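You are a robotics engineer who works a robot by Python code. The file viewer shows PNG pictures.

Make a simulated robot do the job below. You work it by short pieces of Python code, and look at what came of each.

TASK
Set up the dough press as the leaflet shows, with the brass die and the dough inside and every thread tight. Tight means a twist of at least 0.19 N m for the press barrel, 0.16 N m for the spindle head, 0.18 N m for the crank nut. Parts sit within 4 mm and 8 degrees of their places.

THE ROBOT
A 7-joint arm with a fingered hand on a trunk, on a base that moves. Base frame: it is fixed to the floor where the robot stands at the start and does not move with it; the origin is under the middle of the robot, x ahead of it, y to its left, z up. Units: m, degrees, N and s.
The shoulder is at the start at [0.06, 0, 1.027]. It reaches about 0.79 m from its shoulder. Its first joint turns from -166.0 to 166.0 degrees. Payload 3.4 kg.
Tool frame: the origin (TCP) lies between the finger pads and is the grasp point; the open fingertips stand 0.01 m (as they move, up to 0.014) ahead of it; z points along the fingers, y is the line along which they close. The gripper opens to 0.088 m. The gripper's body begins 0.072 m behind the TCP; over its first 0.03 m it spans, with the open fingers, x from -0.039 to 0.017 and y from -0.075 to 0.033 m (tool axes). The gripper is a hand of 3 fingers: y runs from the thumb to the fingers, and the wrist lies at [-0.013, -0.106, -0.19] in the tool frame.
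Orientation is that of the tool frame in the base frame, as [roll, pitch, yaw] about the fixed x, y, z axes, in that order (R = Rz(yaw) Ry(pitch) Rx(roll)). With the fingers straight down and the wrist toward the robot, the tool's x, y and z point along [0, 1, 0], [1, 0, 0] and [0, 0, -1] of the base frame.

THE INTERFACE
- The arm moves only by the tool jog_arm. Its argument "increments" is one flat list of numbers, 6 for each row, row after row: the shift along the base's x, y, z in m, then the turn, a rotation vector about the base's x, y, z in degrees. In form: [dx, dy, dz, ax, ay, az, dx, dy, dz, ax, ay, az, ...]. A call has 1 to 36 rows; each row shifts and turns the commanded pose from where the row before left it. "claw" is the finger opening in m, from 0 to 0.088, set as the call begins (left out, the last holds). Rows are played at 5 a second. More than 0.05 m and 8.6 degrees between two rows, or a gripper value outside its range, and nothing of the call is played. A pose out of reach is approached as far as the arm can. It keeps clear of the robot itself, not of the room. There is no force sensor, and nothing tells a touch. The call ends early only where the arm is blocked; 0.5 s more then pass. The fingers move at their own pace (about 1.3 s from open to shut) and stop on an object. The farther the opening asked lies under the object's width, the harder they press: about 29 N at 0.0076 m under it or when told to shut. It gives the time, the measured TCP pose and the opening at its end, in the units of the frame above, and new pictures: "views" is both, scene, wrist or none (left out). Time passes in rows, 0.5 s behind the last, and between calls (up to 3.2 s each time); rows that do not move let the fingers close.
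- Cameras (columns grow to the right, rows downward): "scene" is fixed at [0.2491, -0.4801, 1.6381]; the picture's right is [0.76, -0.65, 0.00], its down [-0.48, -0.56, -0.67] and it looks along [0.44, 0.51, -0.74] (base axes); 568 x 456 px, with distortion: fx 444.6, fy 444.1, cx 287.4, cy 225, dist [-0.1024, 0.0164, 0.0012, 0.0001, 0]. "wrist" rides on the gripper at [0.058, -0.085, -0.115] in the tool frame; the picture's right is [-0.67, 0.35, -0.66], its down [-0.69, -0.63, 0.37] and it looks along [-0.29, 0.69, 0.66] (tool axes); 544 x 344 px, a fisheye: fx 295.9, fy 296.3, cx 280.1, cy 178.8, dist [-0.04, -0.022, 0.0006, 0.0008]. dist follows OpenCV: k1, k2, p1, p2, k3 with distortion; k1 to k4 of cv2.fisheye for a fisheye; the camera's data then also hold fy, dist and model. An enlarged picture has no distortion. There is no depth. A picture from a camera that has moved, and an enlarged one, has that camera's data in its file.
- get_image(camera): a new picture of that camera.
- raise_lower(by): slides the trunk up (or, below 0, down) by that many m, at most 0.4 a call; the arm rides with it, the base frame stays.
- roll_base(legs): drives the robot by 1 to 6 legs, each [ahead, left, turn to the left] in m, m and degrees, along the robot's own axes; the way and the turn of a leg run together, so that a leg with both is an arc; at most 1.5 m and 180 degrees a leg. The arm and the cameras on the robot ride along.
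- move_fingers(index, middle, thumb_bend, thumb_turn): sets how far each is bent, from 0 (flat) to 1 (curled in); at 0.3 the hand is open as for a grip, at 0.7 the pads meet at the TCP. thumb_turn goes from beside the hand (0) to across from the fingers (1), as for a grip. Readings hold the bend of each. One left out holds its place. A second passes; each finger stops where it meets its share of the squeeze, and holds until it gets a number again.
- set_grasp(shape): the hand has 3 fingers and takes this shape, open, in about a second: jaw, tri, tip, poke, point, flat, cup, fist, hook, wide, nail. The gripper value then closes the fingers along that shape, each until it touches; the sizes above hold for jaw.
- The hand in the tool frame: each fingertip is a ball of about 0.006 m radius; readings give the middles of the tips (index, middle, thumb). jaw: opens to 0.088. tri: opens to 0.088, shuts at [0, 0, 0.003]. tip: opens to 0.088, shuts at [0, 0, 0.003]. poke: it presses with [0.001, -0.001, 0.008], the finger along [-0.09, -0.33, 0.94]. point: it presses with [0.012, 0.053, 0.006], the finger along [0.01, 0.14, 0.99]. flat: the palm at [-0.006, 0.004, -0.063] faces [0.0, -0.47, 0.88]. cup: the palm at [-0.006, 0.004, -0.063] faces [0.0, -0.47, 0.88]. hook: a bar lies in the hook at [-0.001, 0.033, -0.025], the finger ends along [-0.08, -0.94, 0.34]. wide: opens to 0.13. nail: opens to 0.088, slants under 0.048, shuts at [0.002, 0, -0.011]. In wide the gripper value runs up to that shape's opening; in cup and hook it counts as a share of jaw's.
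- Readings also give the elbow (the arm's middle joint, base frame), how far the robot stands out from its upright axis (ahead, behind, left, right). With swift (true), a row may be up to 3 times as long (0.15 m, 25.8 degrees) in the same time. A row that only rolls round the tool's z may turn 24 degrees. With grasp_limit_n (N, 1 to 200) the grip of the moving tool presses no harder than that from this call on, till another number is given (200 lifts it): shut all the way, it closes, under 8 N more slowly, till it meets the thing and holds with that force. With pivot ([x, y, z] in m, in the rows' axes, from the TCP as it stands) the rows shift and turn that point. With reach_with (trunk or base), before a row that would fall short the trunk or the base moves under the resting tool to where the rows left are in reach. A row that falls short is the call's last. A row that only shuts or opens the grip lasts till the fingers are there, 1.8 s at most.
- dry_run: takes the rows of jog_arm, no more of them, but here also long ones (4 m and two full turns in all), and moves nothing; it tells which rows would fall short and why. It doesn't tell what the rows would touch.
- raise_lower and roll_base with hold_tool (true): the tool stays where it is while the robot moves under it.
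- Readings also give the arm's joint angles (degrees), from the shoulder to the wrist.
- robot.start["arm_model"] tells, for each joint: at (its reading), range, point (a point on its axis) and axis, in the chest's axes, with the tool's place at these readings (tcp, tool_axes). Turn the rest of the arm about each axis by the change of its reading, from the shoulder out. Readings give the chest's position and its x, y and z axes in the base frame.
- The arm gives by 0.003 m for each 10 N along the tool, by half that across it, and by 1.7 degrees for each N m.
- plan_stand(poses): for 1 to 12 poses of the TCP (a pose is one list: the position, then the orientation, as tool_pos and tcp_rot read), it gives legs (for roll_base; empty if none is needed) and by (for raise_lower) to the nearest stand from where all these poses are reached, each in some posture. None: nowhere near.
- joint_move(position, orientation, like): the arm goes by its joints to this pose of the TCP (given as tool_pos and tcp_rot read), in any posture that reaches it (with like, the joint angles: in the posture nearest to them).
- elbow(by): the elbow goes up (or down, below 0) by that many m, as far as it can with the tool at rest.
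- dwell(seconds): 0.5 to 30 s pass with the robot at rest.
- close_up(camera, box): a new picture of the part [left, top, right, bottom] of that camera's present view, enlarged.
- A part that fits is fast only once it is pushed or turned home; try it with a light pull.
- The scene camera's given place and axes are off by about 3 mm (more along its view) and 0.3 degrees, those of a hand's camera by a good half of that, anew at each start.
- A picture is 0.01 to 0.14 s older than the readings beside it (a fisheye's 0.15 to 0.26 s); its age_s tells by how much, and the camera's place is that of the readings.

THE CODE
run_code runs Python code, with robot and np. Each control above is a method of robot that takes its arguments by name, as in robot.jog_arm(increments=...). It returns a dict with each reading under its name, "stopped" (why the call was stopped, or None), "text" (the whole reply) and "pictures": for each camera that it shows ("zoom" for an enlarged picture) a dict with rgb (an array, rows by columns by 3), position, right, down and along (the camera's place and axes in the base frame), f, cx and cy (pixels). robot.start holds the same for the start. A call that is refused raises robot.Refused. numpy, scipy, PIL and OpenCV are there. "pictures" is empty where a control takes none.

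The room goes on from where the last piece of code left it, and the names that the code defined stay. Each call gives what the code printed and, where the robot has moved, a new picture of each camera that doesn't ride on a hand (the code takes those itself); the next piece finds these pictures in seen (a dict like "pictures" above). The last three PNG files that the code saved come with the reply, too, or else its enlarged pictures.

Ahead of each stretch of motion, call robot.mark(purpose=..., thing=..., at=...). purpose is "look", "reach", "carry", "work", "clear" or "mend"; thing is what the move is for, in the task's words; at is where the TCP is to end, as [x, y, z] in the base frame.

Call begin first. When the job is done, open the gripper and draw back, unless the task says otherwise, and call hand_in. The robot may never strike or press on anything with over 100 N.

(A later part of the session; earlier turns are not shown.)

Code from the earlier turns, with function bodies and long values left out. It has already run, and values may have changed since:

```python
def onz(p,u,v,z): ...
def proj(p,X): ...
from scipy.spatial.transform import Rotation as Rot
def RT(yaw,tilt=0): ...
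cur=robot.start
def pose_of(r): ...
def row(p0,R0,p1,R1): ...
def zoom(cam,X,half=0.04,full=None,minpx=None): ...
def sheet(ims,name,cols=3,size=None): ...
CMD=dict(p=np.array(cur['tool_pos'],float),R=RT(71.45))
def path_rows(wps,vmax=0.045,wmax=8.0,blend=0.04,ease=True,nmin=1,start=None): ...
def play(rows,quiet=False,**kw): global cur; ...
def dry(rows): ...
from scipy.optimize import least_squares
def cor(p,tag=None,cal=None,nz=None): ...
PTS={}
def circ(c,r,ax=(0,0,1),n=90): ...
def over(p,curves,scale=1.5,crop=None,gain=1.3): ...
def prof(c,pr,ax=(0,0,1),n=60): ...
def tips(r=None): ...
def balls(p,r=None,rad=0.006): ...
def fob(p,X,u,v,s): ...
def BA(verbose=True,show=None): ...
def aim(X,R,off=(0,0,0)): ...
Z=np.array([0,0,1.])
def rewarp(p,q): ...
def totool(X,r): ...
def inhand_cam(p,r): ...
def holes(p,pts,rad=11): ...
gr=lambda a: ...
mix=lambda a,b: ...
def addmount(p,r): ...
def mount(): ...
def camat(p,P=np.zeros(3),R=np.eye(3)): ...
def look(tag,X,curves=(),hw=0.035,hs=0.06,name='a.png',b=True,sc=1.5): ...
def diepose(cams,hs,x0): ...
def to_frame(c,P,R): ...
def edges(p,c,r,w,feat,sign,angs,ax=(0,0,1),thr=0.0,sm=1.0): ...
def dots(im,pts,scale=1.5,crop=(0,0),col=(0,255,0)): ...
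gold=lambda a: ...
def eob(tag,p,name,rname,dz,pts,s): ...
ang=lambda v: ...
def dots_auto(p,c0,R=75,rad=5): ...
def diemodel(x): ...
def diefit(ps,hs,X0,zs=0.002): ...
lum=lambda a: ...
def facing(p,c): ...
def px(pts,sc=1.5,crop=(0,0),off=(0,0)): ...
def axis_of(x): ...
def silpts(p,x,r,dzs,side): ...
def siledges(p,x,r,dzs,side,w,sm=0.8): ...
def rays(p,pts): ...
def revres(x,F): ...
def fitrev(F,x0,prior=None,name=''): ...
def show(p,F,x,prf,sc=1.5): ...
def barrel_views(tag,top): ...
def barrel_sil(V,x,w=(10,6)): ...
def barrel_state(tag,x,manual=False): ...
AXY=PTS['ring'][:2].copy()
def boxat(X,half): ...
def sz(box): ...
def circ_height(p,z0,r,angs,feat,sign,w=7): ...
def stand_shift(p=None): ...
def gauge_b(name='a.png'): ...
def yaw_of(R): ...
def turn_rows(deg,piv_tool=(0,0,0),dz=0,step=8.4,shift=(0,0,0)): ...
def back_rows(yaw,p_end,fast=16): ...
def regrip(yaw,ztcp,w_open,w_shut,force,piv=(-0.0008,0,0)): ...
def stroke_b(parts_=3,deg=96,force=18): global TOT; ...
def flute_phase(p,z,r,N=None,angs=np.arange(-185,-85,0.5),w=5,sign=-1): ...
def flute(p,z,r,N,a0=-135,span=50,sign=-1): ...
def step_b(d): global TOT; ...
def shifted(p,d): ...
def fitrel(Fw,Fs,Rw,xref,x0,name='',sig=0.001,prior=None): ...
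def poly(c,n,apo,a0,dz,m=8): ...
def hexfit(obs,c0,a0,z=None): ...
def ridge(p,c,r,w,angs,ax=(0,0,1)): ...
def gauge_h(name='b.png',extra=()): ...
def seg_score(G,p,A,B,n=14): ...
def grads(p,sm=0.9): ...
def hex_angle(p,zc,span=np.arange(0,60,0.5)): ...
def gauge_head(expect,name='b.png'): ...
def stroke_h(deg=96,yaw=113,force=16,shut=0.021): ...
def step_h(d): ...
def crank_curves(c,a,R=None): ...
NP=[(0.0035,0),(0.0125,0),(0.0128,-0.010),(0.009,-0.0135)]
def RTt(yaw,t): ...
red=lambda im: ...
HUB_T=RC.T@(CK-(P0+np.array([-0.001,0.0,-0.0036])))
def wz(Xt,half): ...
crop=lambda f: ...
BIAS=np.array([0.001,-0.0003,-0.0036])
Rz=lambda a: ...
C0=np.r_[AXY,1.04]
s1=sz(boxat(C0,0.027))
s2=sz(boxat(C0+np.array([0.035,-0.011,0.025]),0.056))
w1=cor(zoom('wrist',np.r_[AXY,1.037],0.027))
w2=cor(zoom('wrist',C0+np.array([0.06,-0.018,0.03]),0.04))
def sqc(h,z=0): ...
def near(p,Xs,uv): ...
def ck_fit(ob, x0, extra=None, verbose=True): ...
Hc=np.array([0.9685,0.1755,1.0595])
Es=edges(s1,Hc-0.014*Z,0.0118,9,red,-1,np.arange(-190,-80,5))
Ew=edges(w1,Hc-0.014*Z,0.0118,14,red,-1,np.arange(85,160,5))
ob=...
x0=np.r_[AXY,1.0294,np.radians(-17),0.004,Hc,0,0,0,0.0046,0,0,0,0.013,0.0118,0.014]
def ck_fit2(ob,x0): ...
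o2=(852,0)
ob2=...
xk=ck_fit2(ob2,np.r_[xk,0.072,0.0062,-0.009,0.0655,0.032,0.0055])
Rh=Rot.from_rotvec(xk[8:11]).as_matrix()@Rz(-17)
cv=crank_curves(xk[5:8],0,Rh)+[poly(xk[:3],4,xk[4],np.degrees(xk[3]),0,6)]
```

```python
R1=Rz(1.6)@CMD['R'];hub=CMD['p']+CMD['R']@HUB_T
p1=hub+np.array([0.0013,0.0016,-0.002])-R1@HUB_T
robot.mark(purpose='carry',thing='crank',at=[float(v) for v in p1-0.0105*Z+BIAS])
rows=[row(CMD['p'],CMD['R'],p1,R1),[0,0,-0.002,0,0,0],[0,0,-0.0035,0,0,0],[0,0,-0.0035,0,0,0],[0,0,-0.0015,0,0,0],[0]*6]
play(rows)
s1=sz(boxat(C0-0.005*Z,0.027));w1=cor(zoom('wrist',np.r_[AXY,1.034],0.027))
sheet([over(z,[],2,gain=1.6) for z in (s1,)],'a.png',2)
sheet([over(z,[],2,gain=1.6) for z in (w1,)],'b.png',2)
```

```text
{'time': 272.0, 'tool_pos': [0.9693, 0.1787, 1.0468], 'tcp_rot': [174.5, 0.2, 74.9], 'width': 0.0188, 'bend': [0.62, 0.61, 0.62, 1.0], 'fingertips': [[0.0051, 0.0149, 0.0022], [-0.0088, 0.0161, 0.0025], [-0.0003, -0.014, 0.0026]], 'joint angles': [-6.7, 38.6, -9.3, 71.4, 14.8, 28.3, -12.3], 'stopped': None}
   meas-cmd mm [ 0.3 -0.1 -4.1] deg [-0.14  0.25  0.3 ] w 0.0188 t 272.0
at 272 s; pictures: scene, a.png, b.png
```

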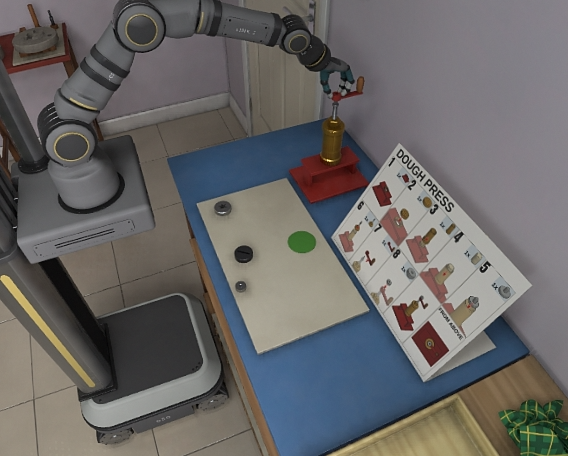

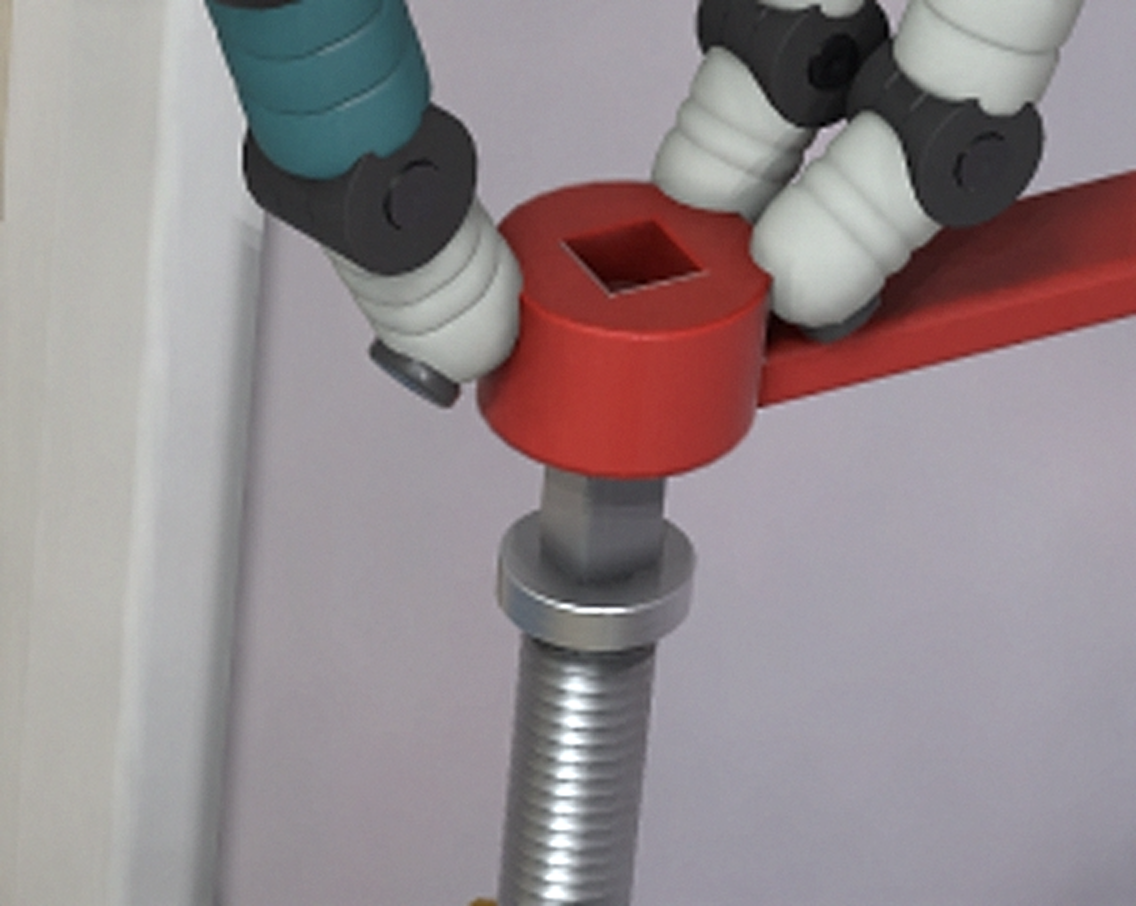

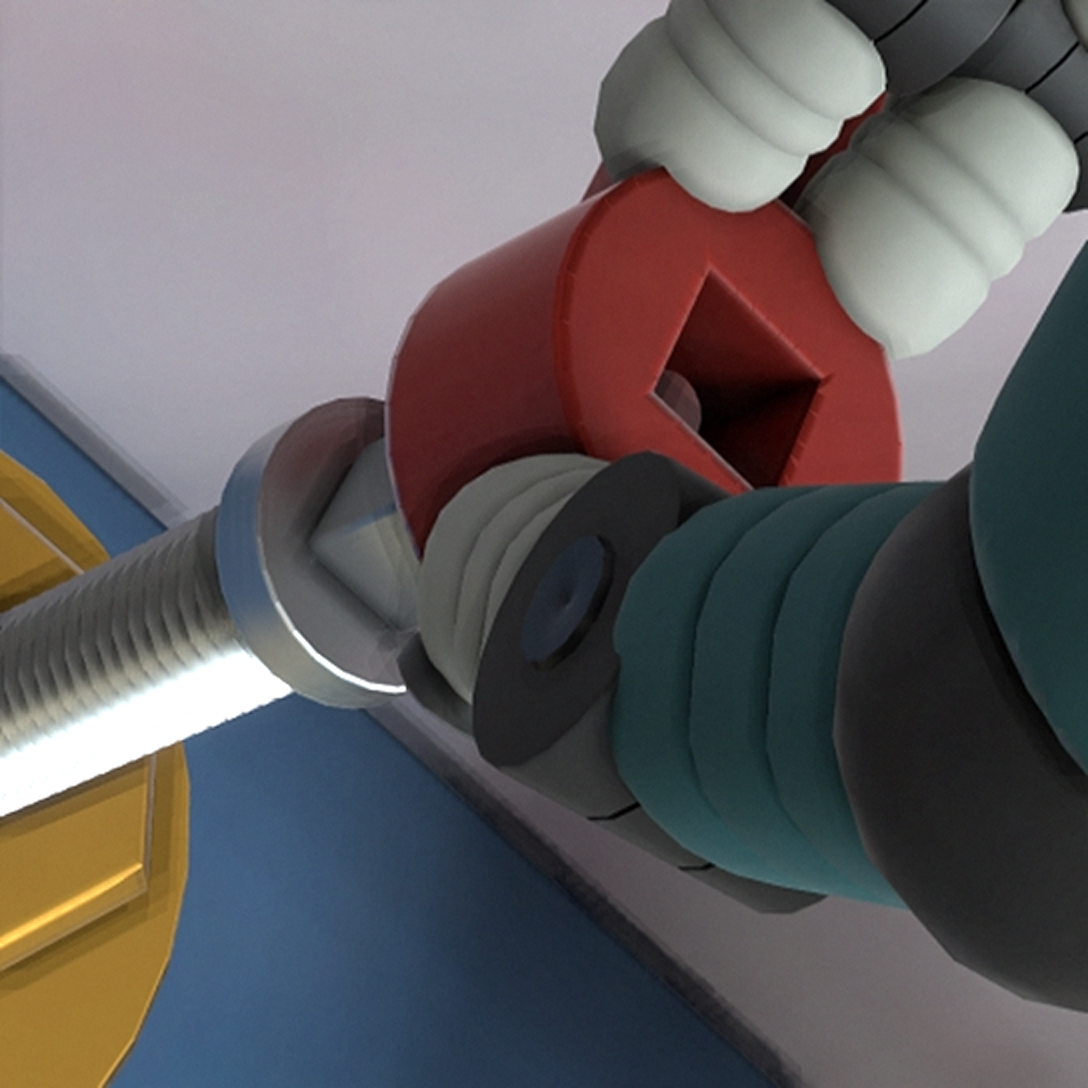

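```python
w1o=shifted(ob[2][0],xk[12:15]);S=xk[:3];zc=S[2]-xk[15]
def rimpts(p,c,r,angs,w=6): return ridge(p,np.array(c),r,w,angs)
Eo=rimpts(w1o,np.r_[S[:2],zc],0.0083,np.arange(120,220,4),8)
Xo=np.array([onz(w1o,u,v,zc) for u,v in Eo]);ro=np.linalg.norm(Xo[:,:2]-S[:2],axis=1);print(ro.round(4))
En=rimpts(w1,np.r_[S[:2],zc],0.0083,np.arange(120,200,4),10)
Rh0=Rh.copy()
def f(y):
    H=y[:3];q=shifted(w1,y[3:6]);Rh=Rz(np.degrees(y[6]))@Rh0;o=[]
    for p,uvs in ((s1,px([(561,242),(654,220),(707,271),(609,296)],2)),(q,px([(709,267),(648,394),(830,376)],2))):
        k=np.linalg.norm(H-p['position'])/p['f']/0.00012
        for uv in uvs: o+=list(near(p,H+sqc(xk[11])@Rh.T,uv)*k)
    o+=list(near(q,S+sqc(xk[4],-xk[15])@Rz(np.degrees(xk[3])).T,px([(312,545)],2)[0])*k)
    o+=list(revres(np.r_[S[:2],zc,0,0],[(q,'rim',np.median(ro),0,En)])[0]/0.00012*0.5)
    # the crank is where it was in the wrist camera's own frame
    Ro=np.array([w1o['right'],w1o['down'],w1o['along']]);Rn=np.array([q['right'],q['down'],q['along']])
    o+=list((Rn@(H-q['position'])-Ro@(xk[5:8]-w1o['position']))/0.0003)
    return np.r_[o,y[3:6]/0.001]
s=least_squares(f,np.r_[S+[0,0,0.017],0,0,0,0.02],x_scale=[1e-3]*6+[.02],loss='soft_l1');y=s.x
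print('hub top - shaft top',((y[:3]-S)*1e3).round(2),'cam',(y[3:6]*1e3).round(1),'yaw',yaw_of(Rh0)+np.degrees(y[6]),s.fun.std())
cv=crank_curves(y[:3],0,Rz(np.degrees(y[6]))@Rh0)[:3]+[poly(S,4,xk[4],np.degrees(xk[3]),-xk[15],6),circ(np.r_[S[:2],zc],np.median(ro),n=40),circ(np.r_[S[:2],1.0414],0.0028,n=24)]
sheet([over(s1,cv),dots(over(shifted(w1,y[3:6]),cv),En)],'a.png',2)
```

```text
[0.0084 0.0084 0.0084 0.0085 0.0084 0.0084 0.0085 0.0084 0.0084 0.0084
 0.0084 0.0084 0.0084 0.0084 0.0083 0.0083 0.0084 0.0083 0.0083 0.0084
 0.0083 0.0083 0.0083 0.0082]
hub top - shaft top [ 0.43 -0.57 15.77] cam [-1.1 -0.7 -1.4] yaw -16.224310500727142 2.8535840595856152
at 272 s; pictures: a.png
```

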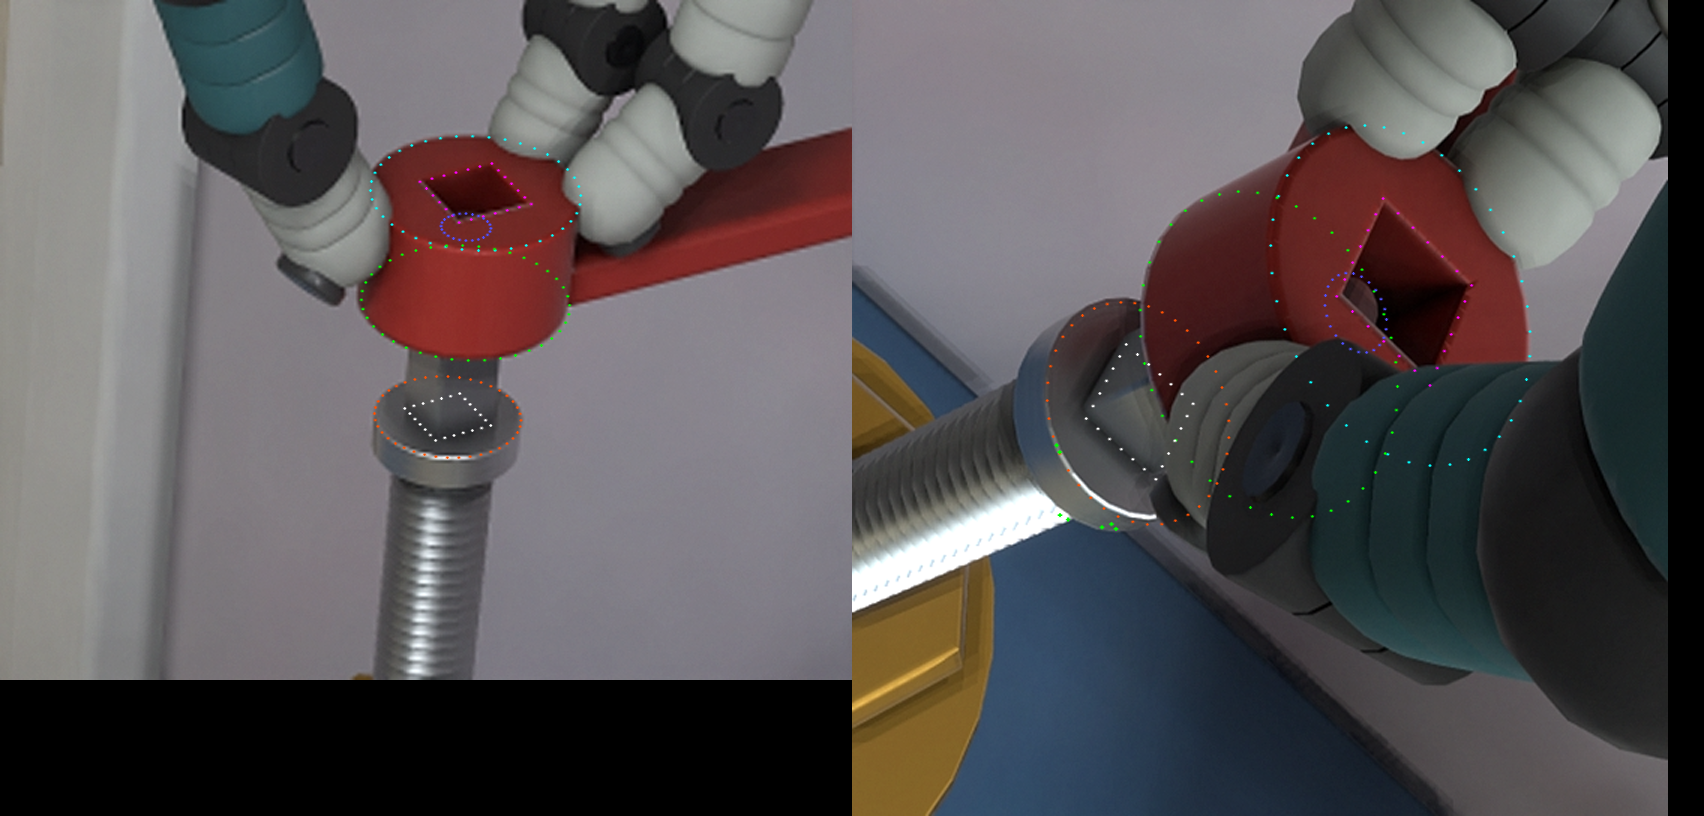

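```python
En=px([(258,520),(262,570),(275,612),(300,650),(350,683),(400,690)],2)
y=least_squares(f,y,x_scale=[1e-3]*6+[.02],loss='soft_l1').x
En=rimpts(shifted(w1,y[3:6]),np.r_[S[:2],zc],0.0084,np.arange(100,200,4),3.5)
s=least_squares(f,y,x_scale=[1e-3]*6+[.02],loss='soft_l1');y=s.x
print('hub top - shaft top',((y[:3]-S)*1e3).round(2),'cam',(y[3:6]*1e3).round(1),'yaw',yaw_of(Rh0)+np.degrees(y[6]),s.fun.std())
cv=crank_curves(y[:3],0,Rz(np.degrees(y[6]))@Rh0)[:3]+[poly(S,4,xk[4],np.degrees(xk[3]),-xk[15],6),circ(np.r_[S[:2],zc],np.median(ro),n=40),circ(np.r_[S[:2],1.0414],0.0028,n=24)]
sheet([over(s1,cv),dots(over(shifted(w1,y[3:6]),cv),En)],'a.png',2)
```

```text
hub top - shaft top [ 1.000e-02 -8.600e-01  1.603e+01] cam [-1.8 -0.8 -1. ] yaw -16.1399028024762 0.7600945994895616
at 272 s; pictures: a.png
```

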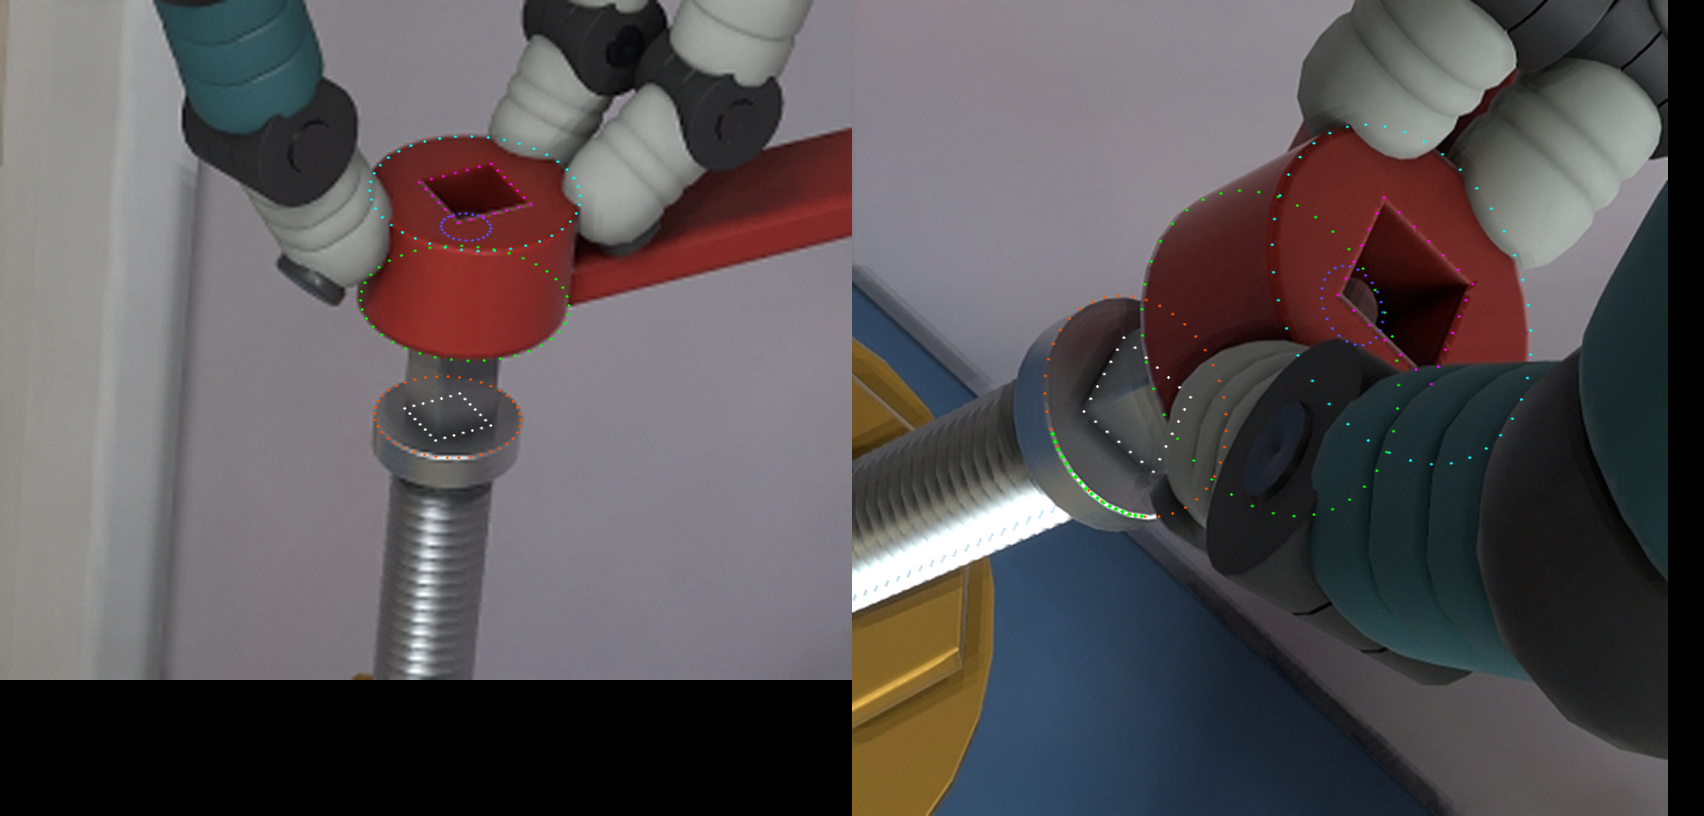

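```python
robot.mark(purpose='carry',thing='crank',at=[0.969,0.179,1.0315])
play([[0,0.001,-0.0005,0,0,0],[0,0,-0.001,0,0,0],[0,0,-0.002,0,0,0],[0,0,-0.002,0,0,0]])
s1=sz(boxat(C0-0.005*Z,0.027));w1=cor(zoom('wrist',np.r_[AXY,1.034],0.027))
cv=crank_curves(np.r_[S[:2],y[2]-0.0055],-16.2)[:3]
sheet([over(s1,cv),over(w1,[])],'a.png',2)
```

```text
{'time': 273.1, 'tool_pos': [0.9685, 0.1806, 1.0416], 'tcp_rot': [174.4, 0.2, 74.9], 'width': 0.0193, 'bend': [0.62, 0.61, 0.62, 1.0], 'fingertips': [[0.0051, 0.0149, 0.0022], [-0.0088, 0.0161, 0.0025], [-0.0003, -0.014, 0.0026]], 'joint angles': [-6.9, 38.6, -9.3, 72.3, 14.8, 27.3, -12.2], 'stopped': None}
   meas-cmd mm [-0.5  0.8 -3.8] deg [-0.17  0.15  0.3 ] w 0.0193 t 273.1
at 273 s; pictures: scene, a.png
```

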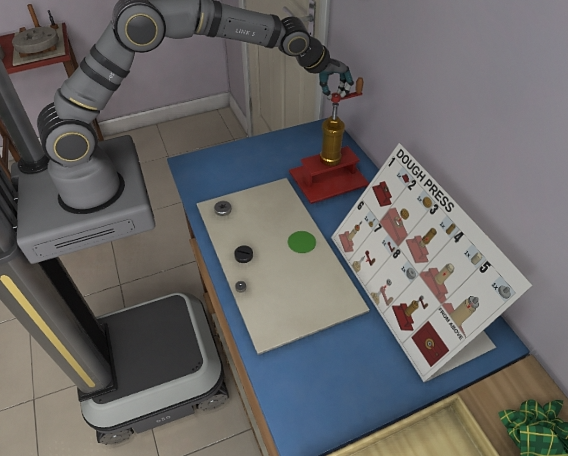

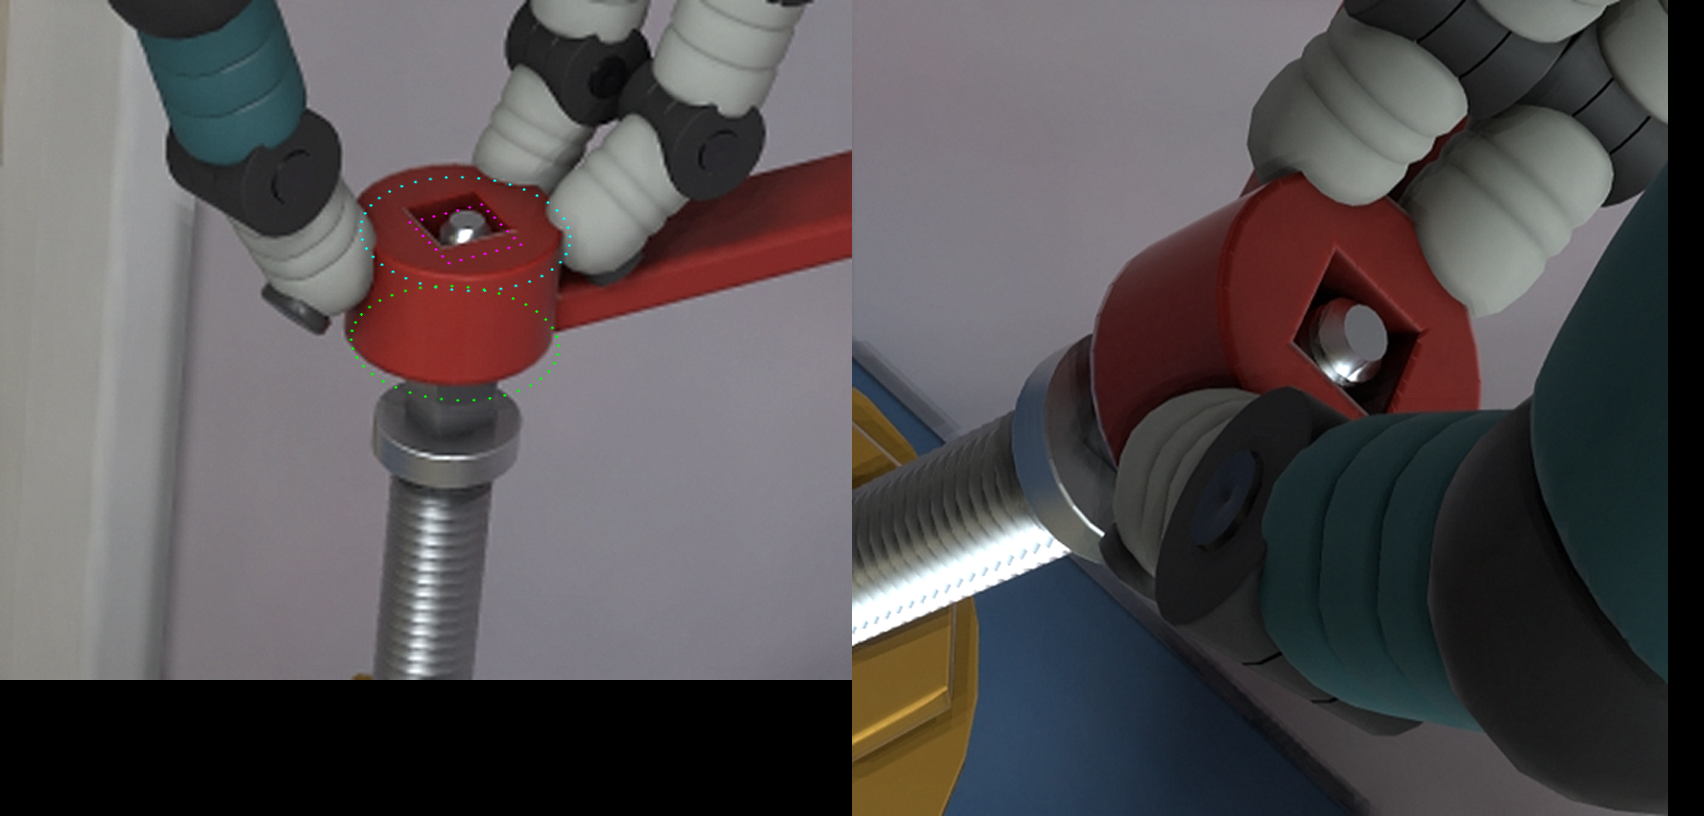

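```python
def rel_fit(hs,hw,En0,y0):
    global En
    En=En0
    def f(y):
        H=y[:3];q=shifted(w1,y[3:6]);Rh=Rot.from_rotvec(y[6:9]).as_matrix()@Rz(-16.2);o=[]
        for p,uvs in ((s1,hs),(q,hw)):
            k=np.linalg.norm(H-p['position'])/p['f']/0.00012
            for uv in uvs: o+=list(near(p,H+sqc(xk[11])@Rh.T,uv)*k)
        o+=list(revres(np.r_[S[:2],zc,0,0],[(q,'rim',0.0084,0,En)])[0]/0.00012*0.5)
        if TIP is not None:
            for p,uv in ((s1,TIP[0]),(q,TIP[1])):
                k=np.linalg.norm(H-p['position'])/p['f']/0.00012;o+=list((proj(p,np.r_[S[:2],y[9]])[0]-uv)*k)
        Ro=np.array([w1o['right'],w1o['down'],w1o['along']]);Rn=np.array([q['right'],q['down'],q['along']])
        o+=list((Rn@(H-q['position'])-Ro@(xk[5:8]-w1o['position']))/0.0006)
        return np.r_[o,y[3:6]/0.001,y[6:9]/0.03,(y[9]-1.0414)/0.001]
    s=least_squares(f,np.r_[y0,0,0,0,0,0,0,1.0414],x_scale=[1e-3]*6+[.02]*3+[1e-3],loss='soft_l1');y=s.x
    print('hub top - shaft top',((y[:3]-S)*1e3).round(2),'in shaft axes',(Rz(16.2)@(y[:3]-S)*1e3).round(2),'cam',(y[3:6]*1e3).round(1),'rot',np.degrees(y[6:9]).round(2),'tip z',y[9].round(4),s.fun.std().round(2))
    cv=crank_curves(y[:3],0,Rot.from_rotvec(y[6:9]).as_matrix()@Rz(-16.2))[:3]+[circ(np.r_[S[:2],zc],0.0084,n=40),circ(np.r_[S[:2],y[9]],0.0019,n=24)]
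    sheet([over(s1,cv),dots(over(shifted(w1,y[3:6]),cv),En)],'a.png',2);return y
TIP=(px([(465,219)])[0],px([(1365,333)],off=o2)[0])
y=rel_fit(px([(404,207),(475,191),(517,231),(441,248)]),px([(1335,245),(1292,343),(1429,332)],off=o2),px([(1046,420),(1050,460),(1065,497),(1082,519),(1100,533)],off=o2),S+[0,0,0.012])
```

```text
hub top - shaft top [-0.65  0.57 12.28] in shaft axes [-0.78  0.37 12.28] cam [ 0.2  0.3 -1.2] rot [ 0.11  0.12 -0.39] tip z 1.0423 1.14
at 273 s; pictures: a.png
```

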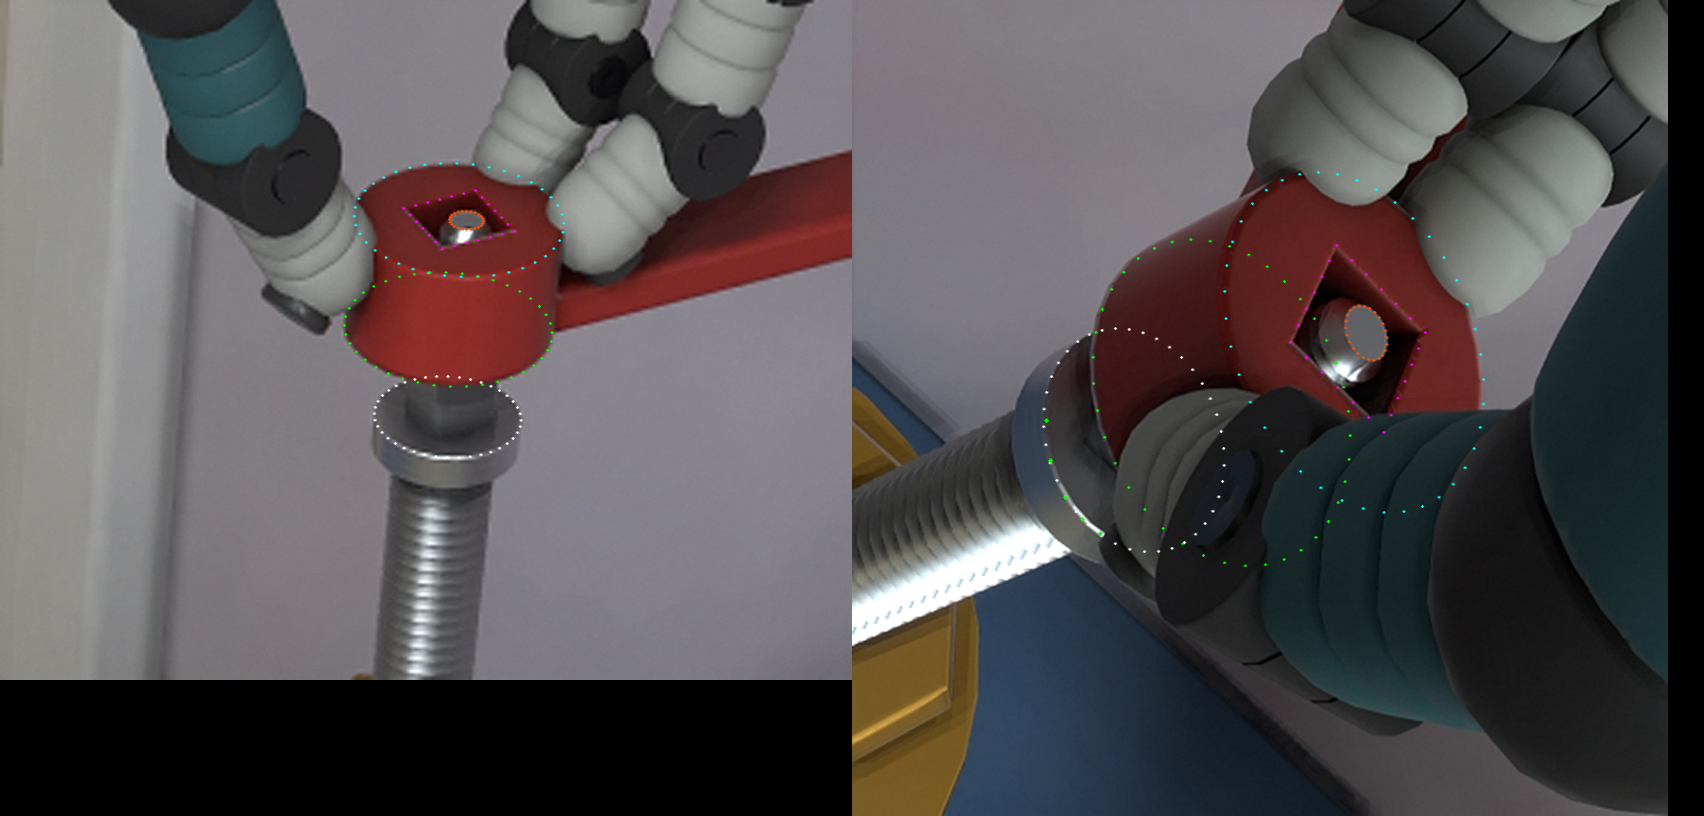

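```python
play([[0.0004,-0.0003,-0.001,0,0,0],[0,0,-0.002,0,0,0],[0,0,-0.0015,0,0,0]])
s1=sz(boxat(C0-0.005*Z,0.027));w1=cor(zoom('wrist',np.r_[AXY,1.034],0.027))
cv=crank_curves(np.r_[S[:2],y[2]-0.0045],-16.2)[:3]
sheet([over(s1,cv),over(w1,[])],'a.png',2)
```

```text
{'time': 274.1, 'tool_pos': [0.9693, 0.1793, 1.0359], 'tcp_rot': [174.4, 0.2, 74.9], 'width': 0.0187, 'bend': [0.63, 0.61, 0.62, 1.0], 'fingertips': [[0.0049, 0.0144, 0.0027], [-0.0104, 0.0168, 0.003], [-0.0003, -0.014, 0.0026]], 'joint angles': [-6.7, 39.0, -9.1, 72.6, 14.9, 26.7, -12.4], 'stopped': None}
   meas-cmd mm [-0.1 -0.2 -5. ] deg [-0.17  0.15  0.3 ] w 0.0187 t 274.1
at 274 s; pictures: scene, a.png
```

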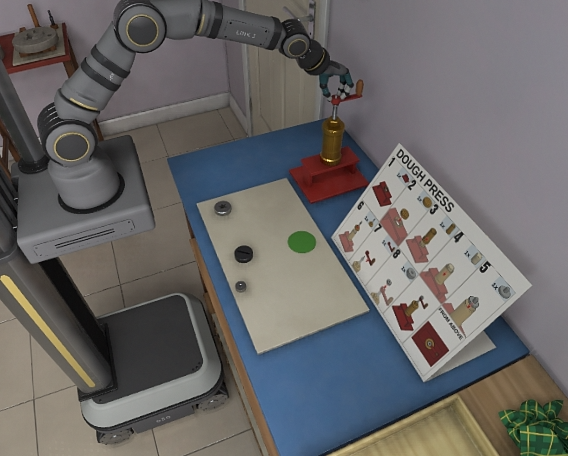

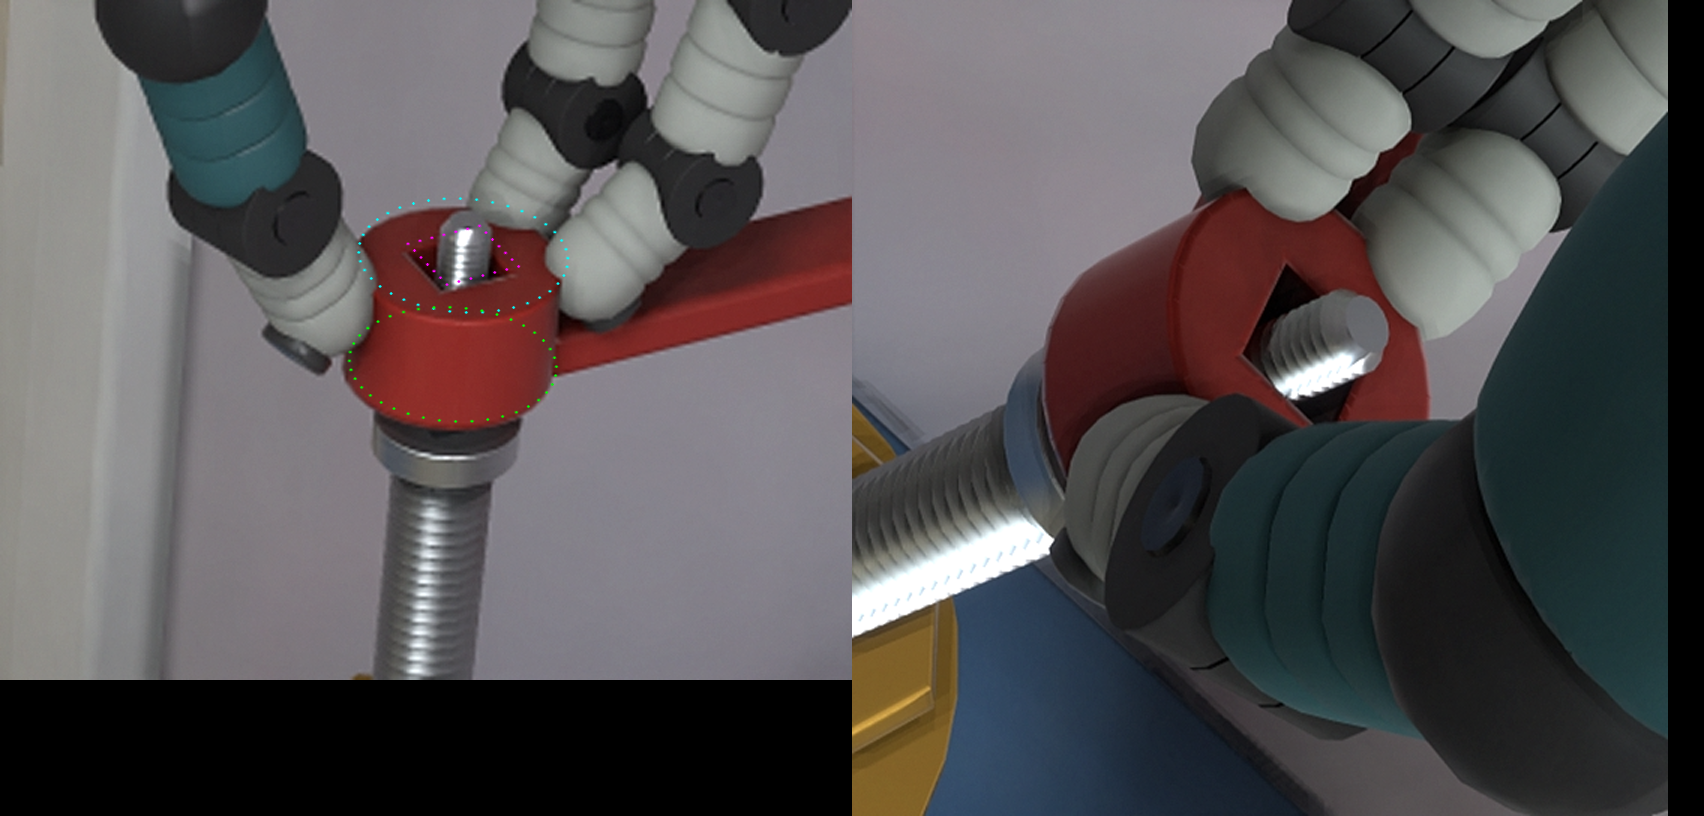

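```python
robot.mark(purpose='work',thing='crank',at=[0.969,0.179,1.030])
play([[0.0002,0,-0.002,0,0,0],[0,0,-0.003,0,0,0],[0,0,-0.002,0,0,0],[0,0,-0.0015,0,0,0]])
s1=sz(boxat(C0-0.005*Z,0.027));w1=cor(zoom('wrist',np.r_[AXY,1.032],0.027))
cv=crank_curves(np.r_[S[:2],zc+0.0135],-16.2)[:2]+[circ(np.r_[S[:2],zc],0.012,n=40)]
sheet([over(s1,cv),over(w1,[])],'a.png',2)
```

```text
{'time': 275.6, 'tool_pos': [0.9692, 0.18, 1.0301], 'tcp_rot': [174.3, 0.2, 74.8], 'width': 0.0185, 'bend': [0.63, 0.61, 0.62, 1.0], 'fingertips': [[0.0049, 0.0144, 0.0027], [-0.0086, 0.0155, 0.0031], [-0.0003, -0.014, 0.0026]], 'joint angles': [-6.6, 39.5, -8.8, 73.1, 15.1, 25.5, -12.7], 'stopped': None}
   meas-cmd mm [-0.4  0.5 -2.3] deg [-0.19  0.05  0.2 ] w 0.0185 t 275.6
at 276 s; pictures: scene, a.png
```

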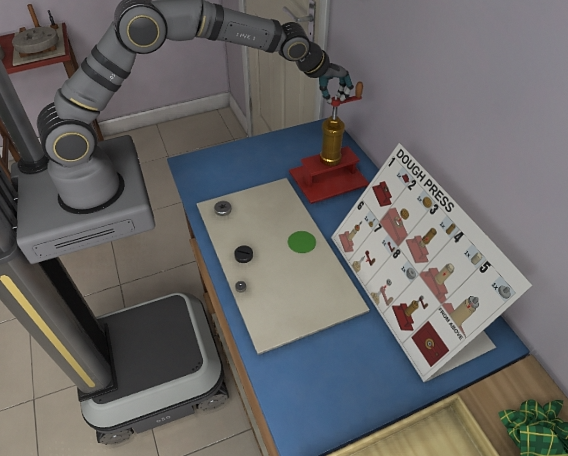

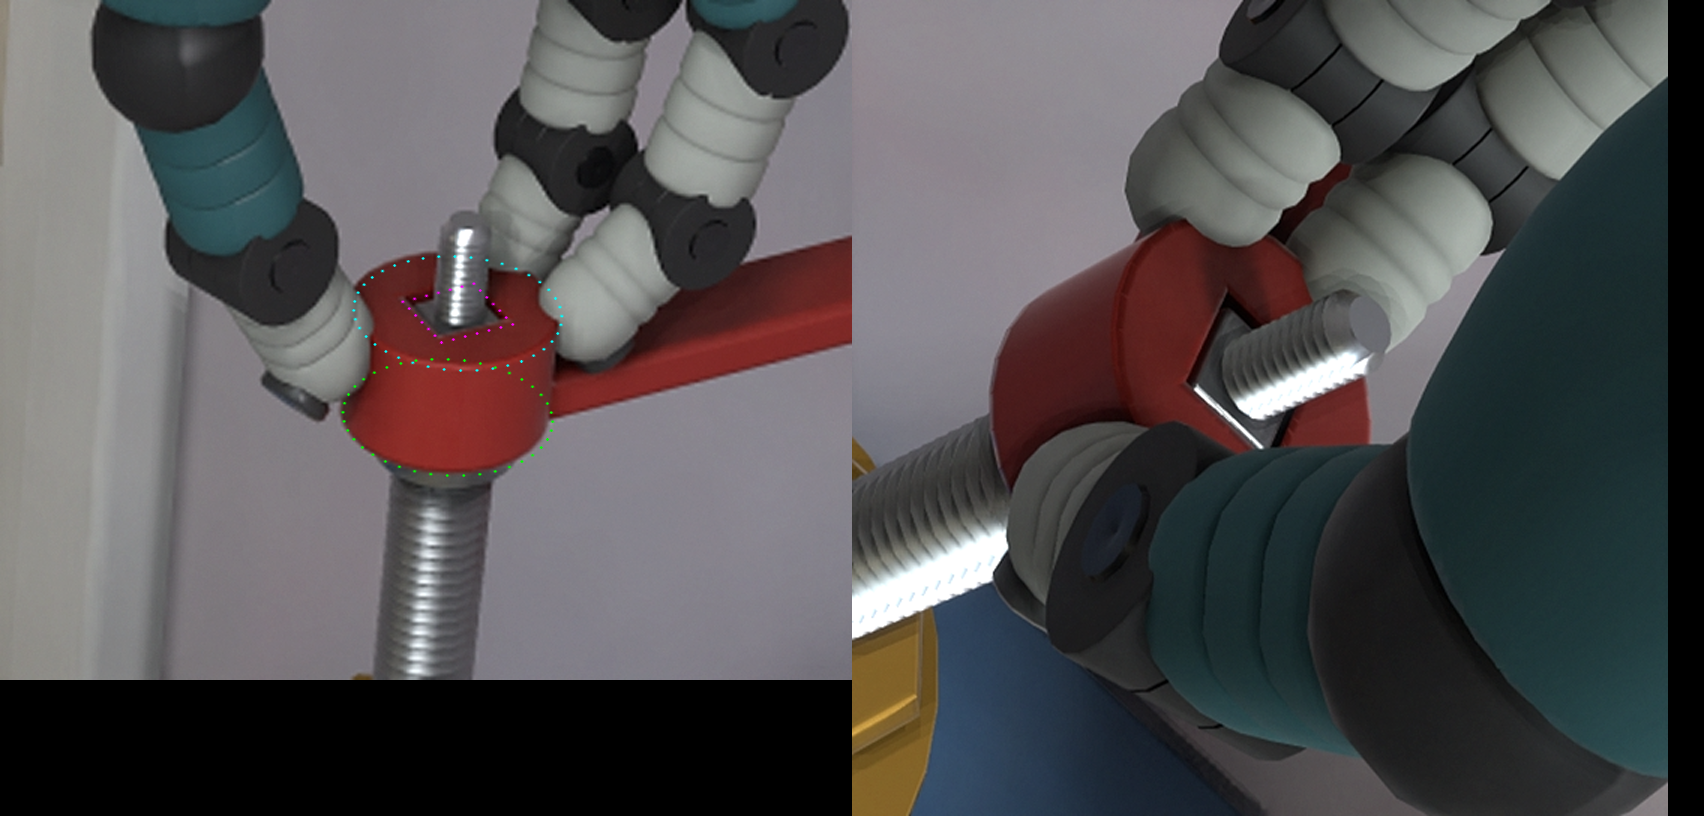

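```python
BIAS=np.array([-0.0003,0.0002,-0.004])
def reach_scan(z,piv=(-0.0015,0,0)):
    out=[]
    for sgn in (1,-1):
        rows=[];pp,Rp=CMD['p'],CMD['R']
        yaws=[75+sgn*5*k for k in range(0,30)]
        for yv in yaws:
            p,R=aim(np.r_[AXY,z],RT(yv),piv);rows.append(row(pp,Rp,p,R));pp,Rp=p,R
        r=robot.dry_run(increments=[float(x) for y in rows for x in y]);print(z,sgn,r['text'][:420].replace('\n',' | '))
for z in (1.043,1.052): reach_scan(z)
```

```text
1.043 1 would fall short: row 12, 13, 14, 15, 16, 17, 18, 19, 20, 21, 22, 23, 24, 25, 26, 27, 28, 29, 30 (row 12: the arm is stretched; short by 0.001 m and 4.0 degrees; no clear posture reaches the last pose from here; it does with the base 0.2 m ahead and 0.0 to the left; with reach_with the robot looks for a place from which the rows are in reach) | fingertips at the last pose, as now bent (base frame): [[0.954, 0.181, 1.04
1.043 -1 would fall short: row 15, 16, 17, 18, 19, 20, 21, 22, 23, 24, 25, 26, 27, 28, 29, 30 (row 15: the arm is stretched; short by 0.002 m and 5.0 degrees; no clear posture reaches the last pose from here; it does with the base 0.2 m ahead and 0.0 to the left; with reach_with the robot looks for a place from which the rows are in reach) | fingertips at the last pose, as now bent (base frame): [[0.957, 0.164, 1.04], [0.95, 0.
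1.052 1 would fall short: row 12, 13, 14, 15, 16, 17, 18, 19, 20, 21, 22, 23, 24, 25, 26, 27, 28, 29, 30 (row 12: the arm is stretched; short by 0.001 m and 4.0 degrees; no clear posture reaches the last pose from here; it does with the base 0.2 m ahead and 0.0 to the left; with reach_with the robot looks for a place from which the rows are in reach) | fingertips at the last pose, as now bent (base frame): [[0.954, 0.181, 1.04
1.052 -1 would fall short: row 15, 16, 17, 18, 19, 20, 21, 22, 23, 24, 25, 26, 27, 28, 29, 30 (row 15: the arm is stretched; short by 0.001 m and 4.0 degrees; no clear posture reaches the last pose from here; it does with the base 0.2 m ahead and 0.0 to the left; with reach_with the robot looks for a place from which the rows are in reach) | fingertips at the last pose, as now bent (base frame): [[0.957, 0.164, 1.049], [0.95, 0
at 276 s; pictures: scene
```

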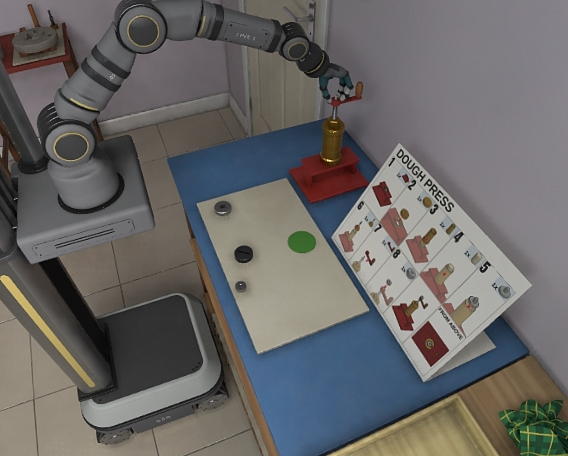

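```python
NT=PTS['nut'].copy();RN=RT(62);GN=(-0.0015,0,0.0027)
BIAS=np.array([-0.0005,0.0002,-0.0036])
tg=aim(NT+0.012*Z,RN,GN)
p0=CMD['p'].copy()
rows=path_rows([(p0+0.048*Z,RTt(74.6,-4)),(np.array([0.85,0.145,1.06]),RTt(72,-2)),(tg[0]+np.array([0.01,0.004,0.07]),RN),tg],vmax=0.045,blend=0.022)
r=dry(rows);print(np.cumsum(np.array(rows)[:,:3],axis=0)[:6]+p0)
if 'every row' in r['text']:
    robot.mark(purpose='clear',thing='crank',at=[float(v) for v in p0+0.045*Z])
    play([[0]*6,[0,0,0.002,0,0,0]],claw=0.04)
    rows=path_rows([(p0+0.048*Z,RTt(74.6,-4)),(np.array([0.85,0.145,1.06]),RTt(72,-2)),(tg[0]+np.array([0.01,0.004,0.07]),RN),tg],vmax=0.045,blend=0.022)
    robot.mark(purpose='reach',thing='crank nut',at=[float(v) for v in tg[0]+BIAS])
    play(rows,claw=0.044)
    look('w50',NT,prof(NT,NP,n=40),0.035,0.045)
    s1=sz(boxat(C0+np.array([0.03,-0.009,0.0]),0.056))
    sheet([over(s1,crank_curves(np.r_[S[:2],zc+0.0138],-16.2))],'b.png')
```

```text
16 every row is in reach
[[0.96958627 0.17951773 1.04759689]
 [0.96544267 0.17832171 1.0729272 ]
 [0.93066565 0.16828357 1.07375608]
 [0.88947974 0.15639555 1.06673256]
 [0.84920996 0.14430058 1.05748578]
 [0.81354676 0.13116499 1.03705961]]
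{'time': 277.8, 'tool_pos': [0.9702, 0.1787, 1.0298], 'tcp_rot': [174.4, 0.2, 74.9], 'width': 0.0408, 'bend': [0.52, 0.52, 0.51, 1.0], 'fingertips': [[0.005, 0.0261, 0.0034], [-0.0092, 0.0263, 0.0035], [-0.0004, -0.0259, 0.0018]], 'joint angles': [-6.5, 39.5, -8.7, 73.1, 15.1, 25.7, -12.7], 'stopped': None}
   meas-cmd mm [ 0.6 -0.8 -4.6] deg [-0.17  0.15  0.3 ] w 0.0408 t 277.8
{'time': 281.6, 'tool_pos': [0.5441, 0.03, 0.7998], 'tcp_rot': [179.7, 0.2, 62.4], 'width': 0.0434, 'bend': [0.51, 0.5, 0.5, 1.0], 'fingertips': [[0.0051, 0.0277, 0.0035], [-0.0086, 0.0279, 0.0031], [0.0001, -0.0274, 0.0018]], 'joint angles': [57.5, 41.3, -0.8, 128.1, 117.9, 31.7, -164.2], 'stopped': None}
   meas-cmd mm [ 0.3  1.4 -3.8] deg [-0.32 -0.17  0.4 ] w 0.0434 t 281.6
   cam-cmd mm [-1.4  1.3 -4.2] [-0.29 -0.09  0.31]
at 282 s; pictures: scene, a.png, b.png
```

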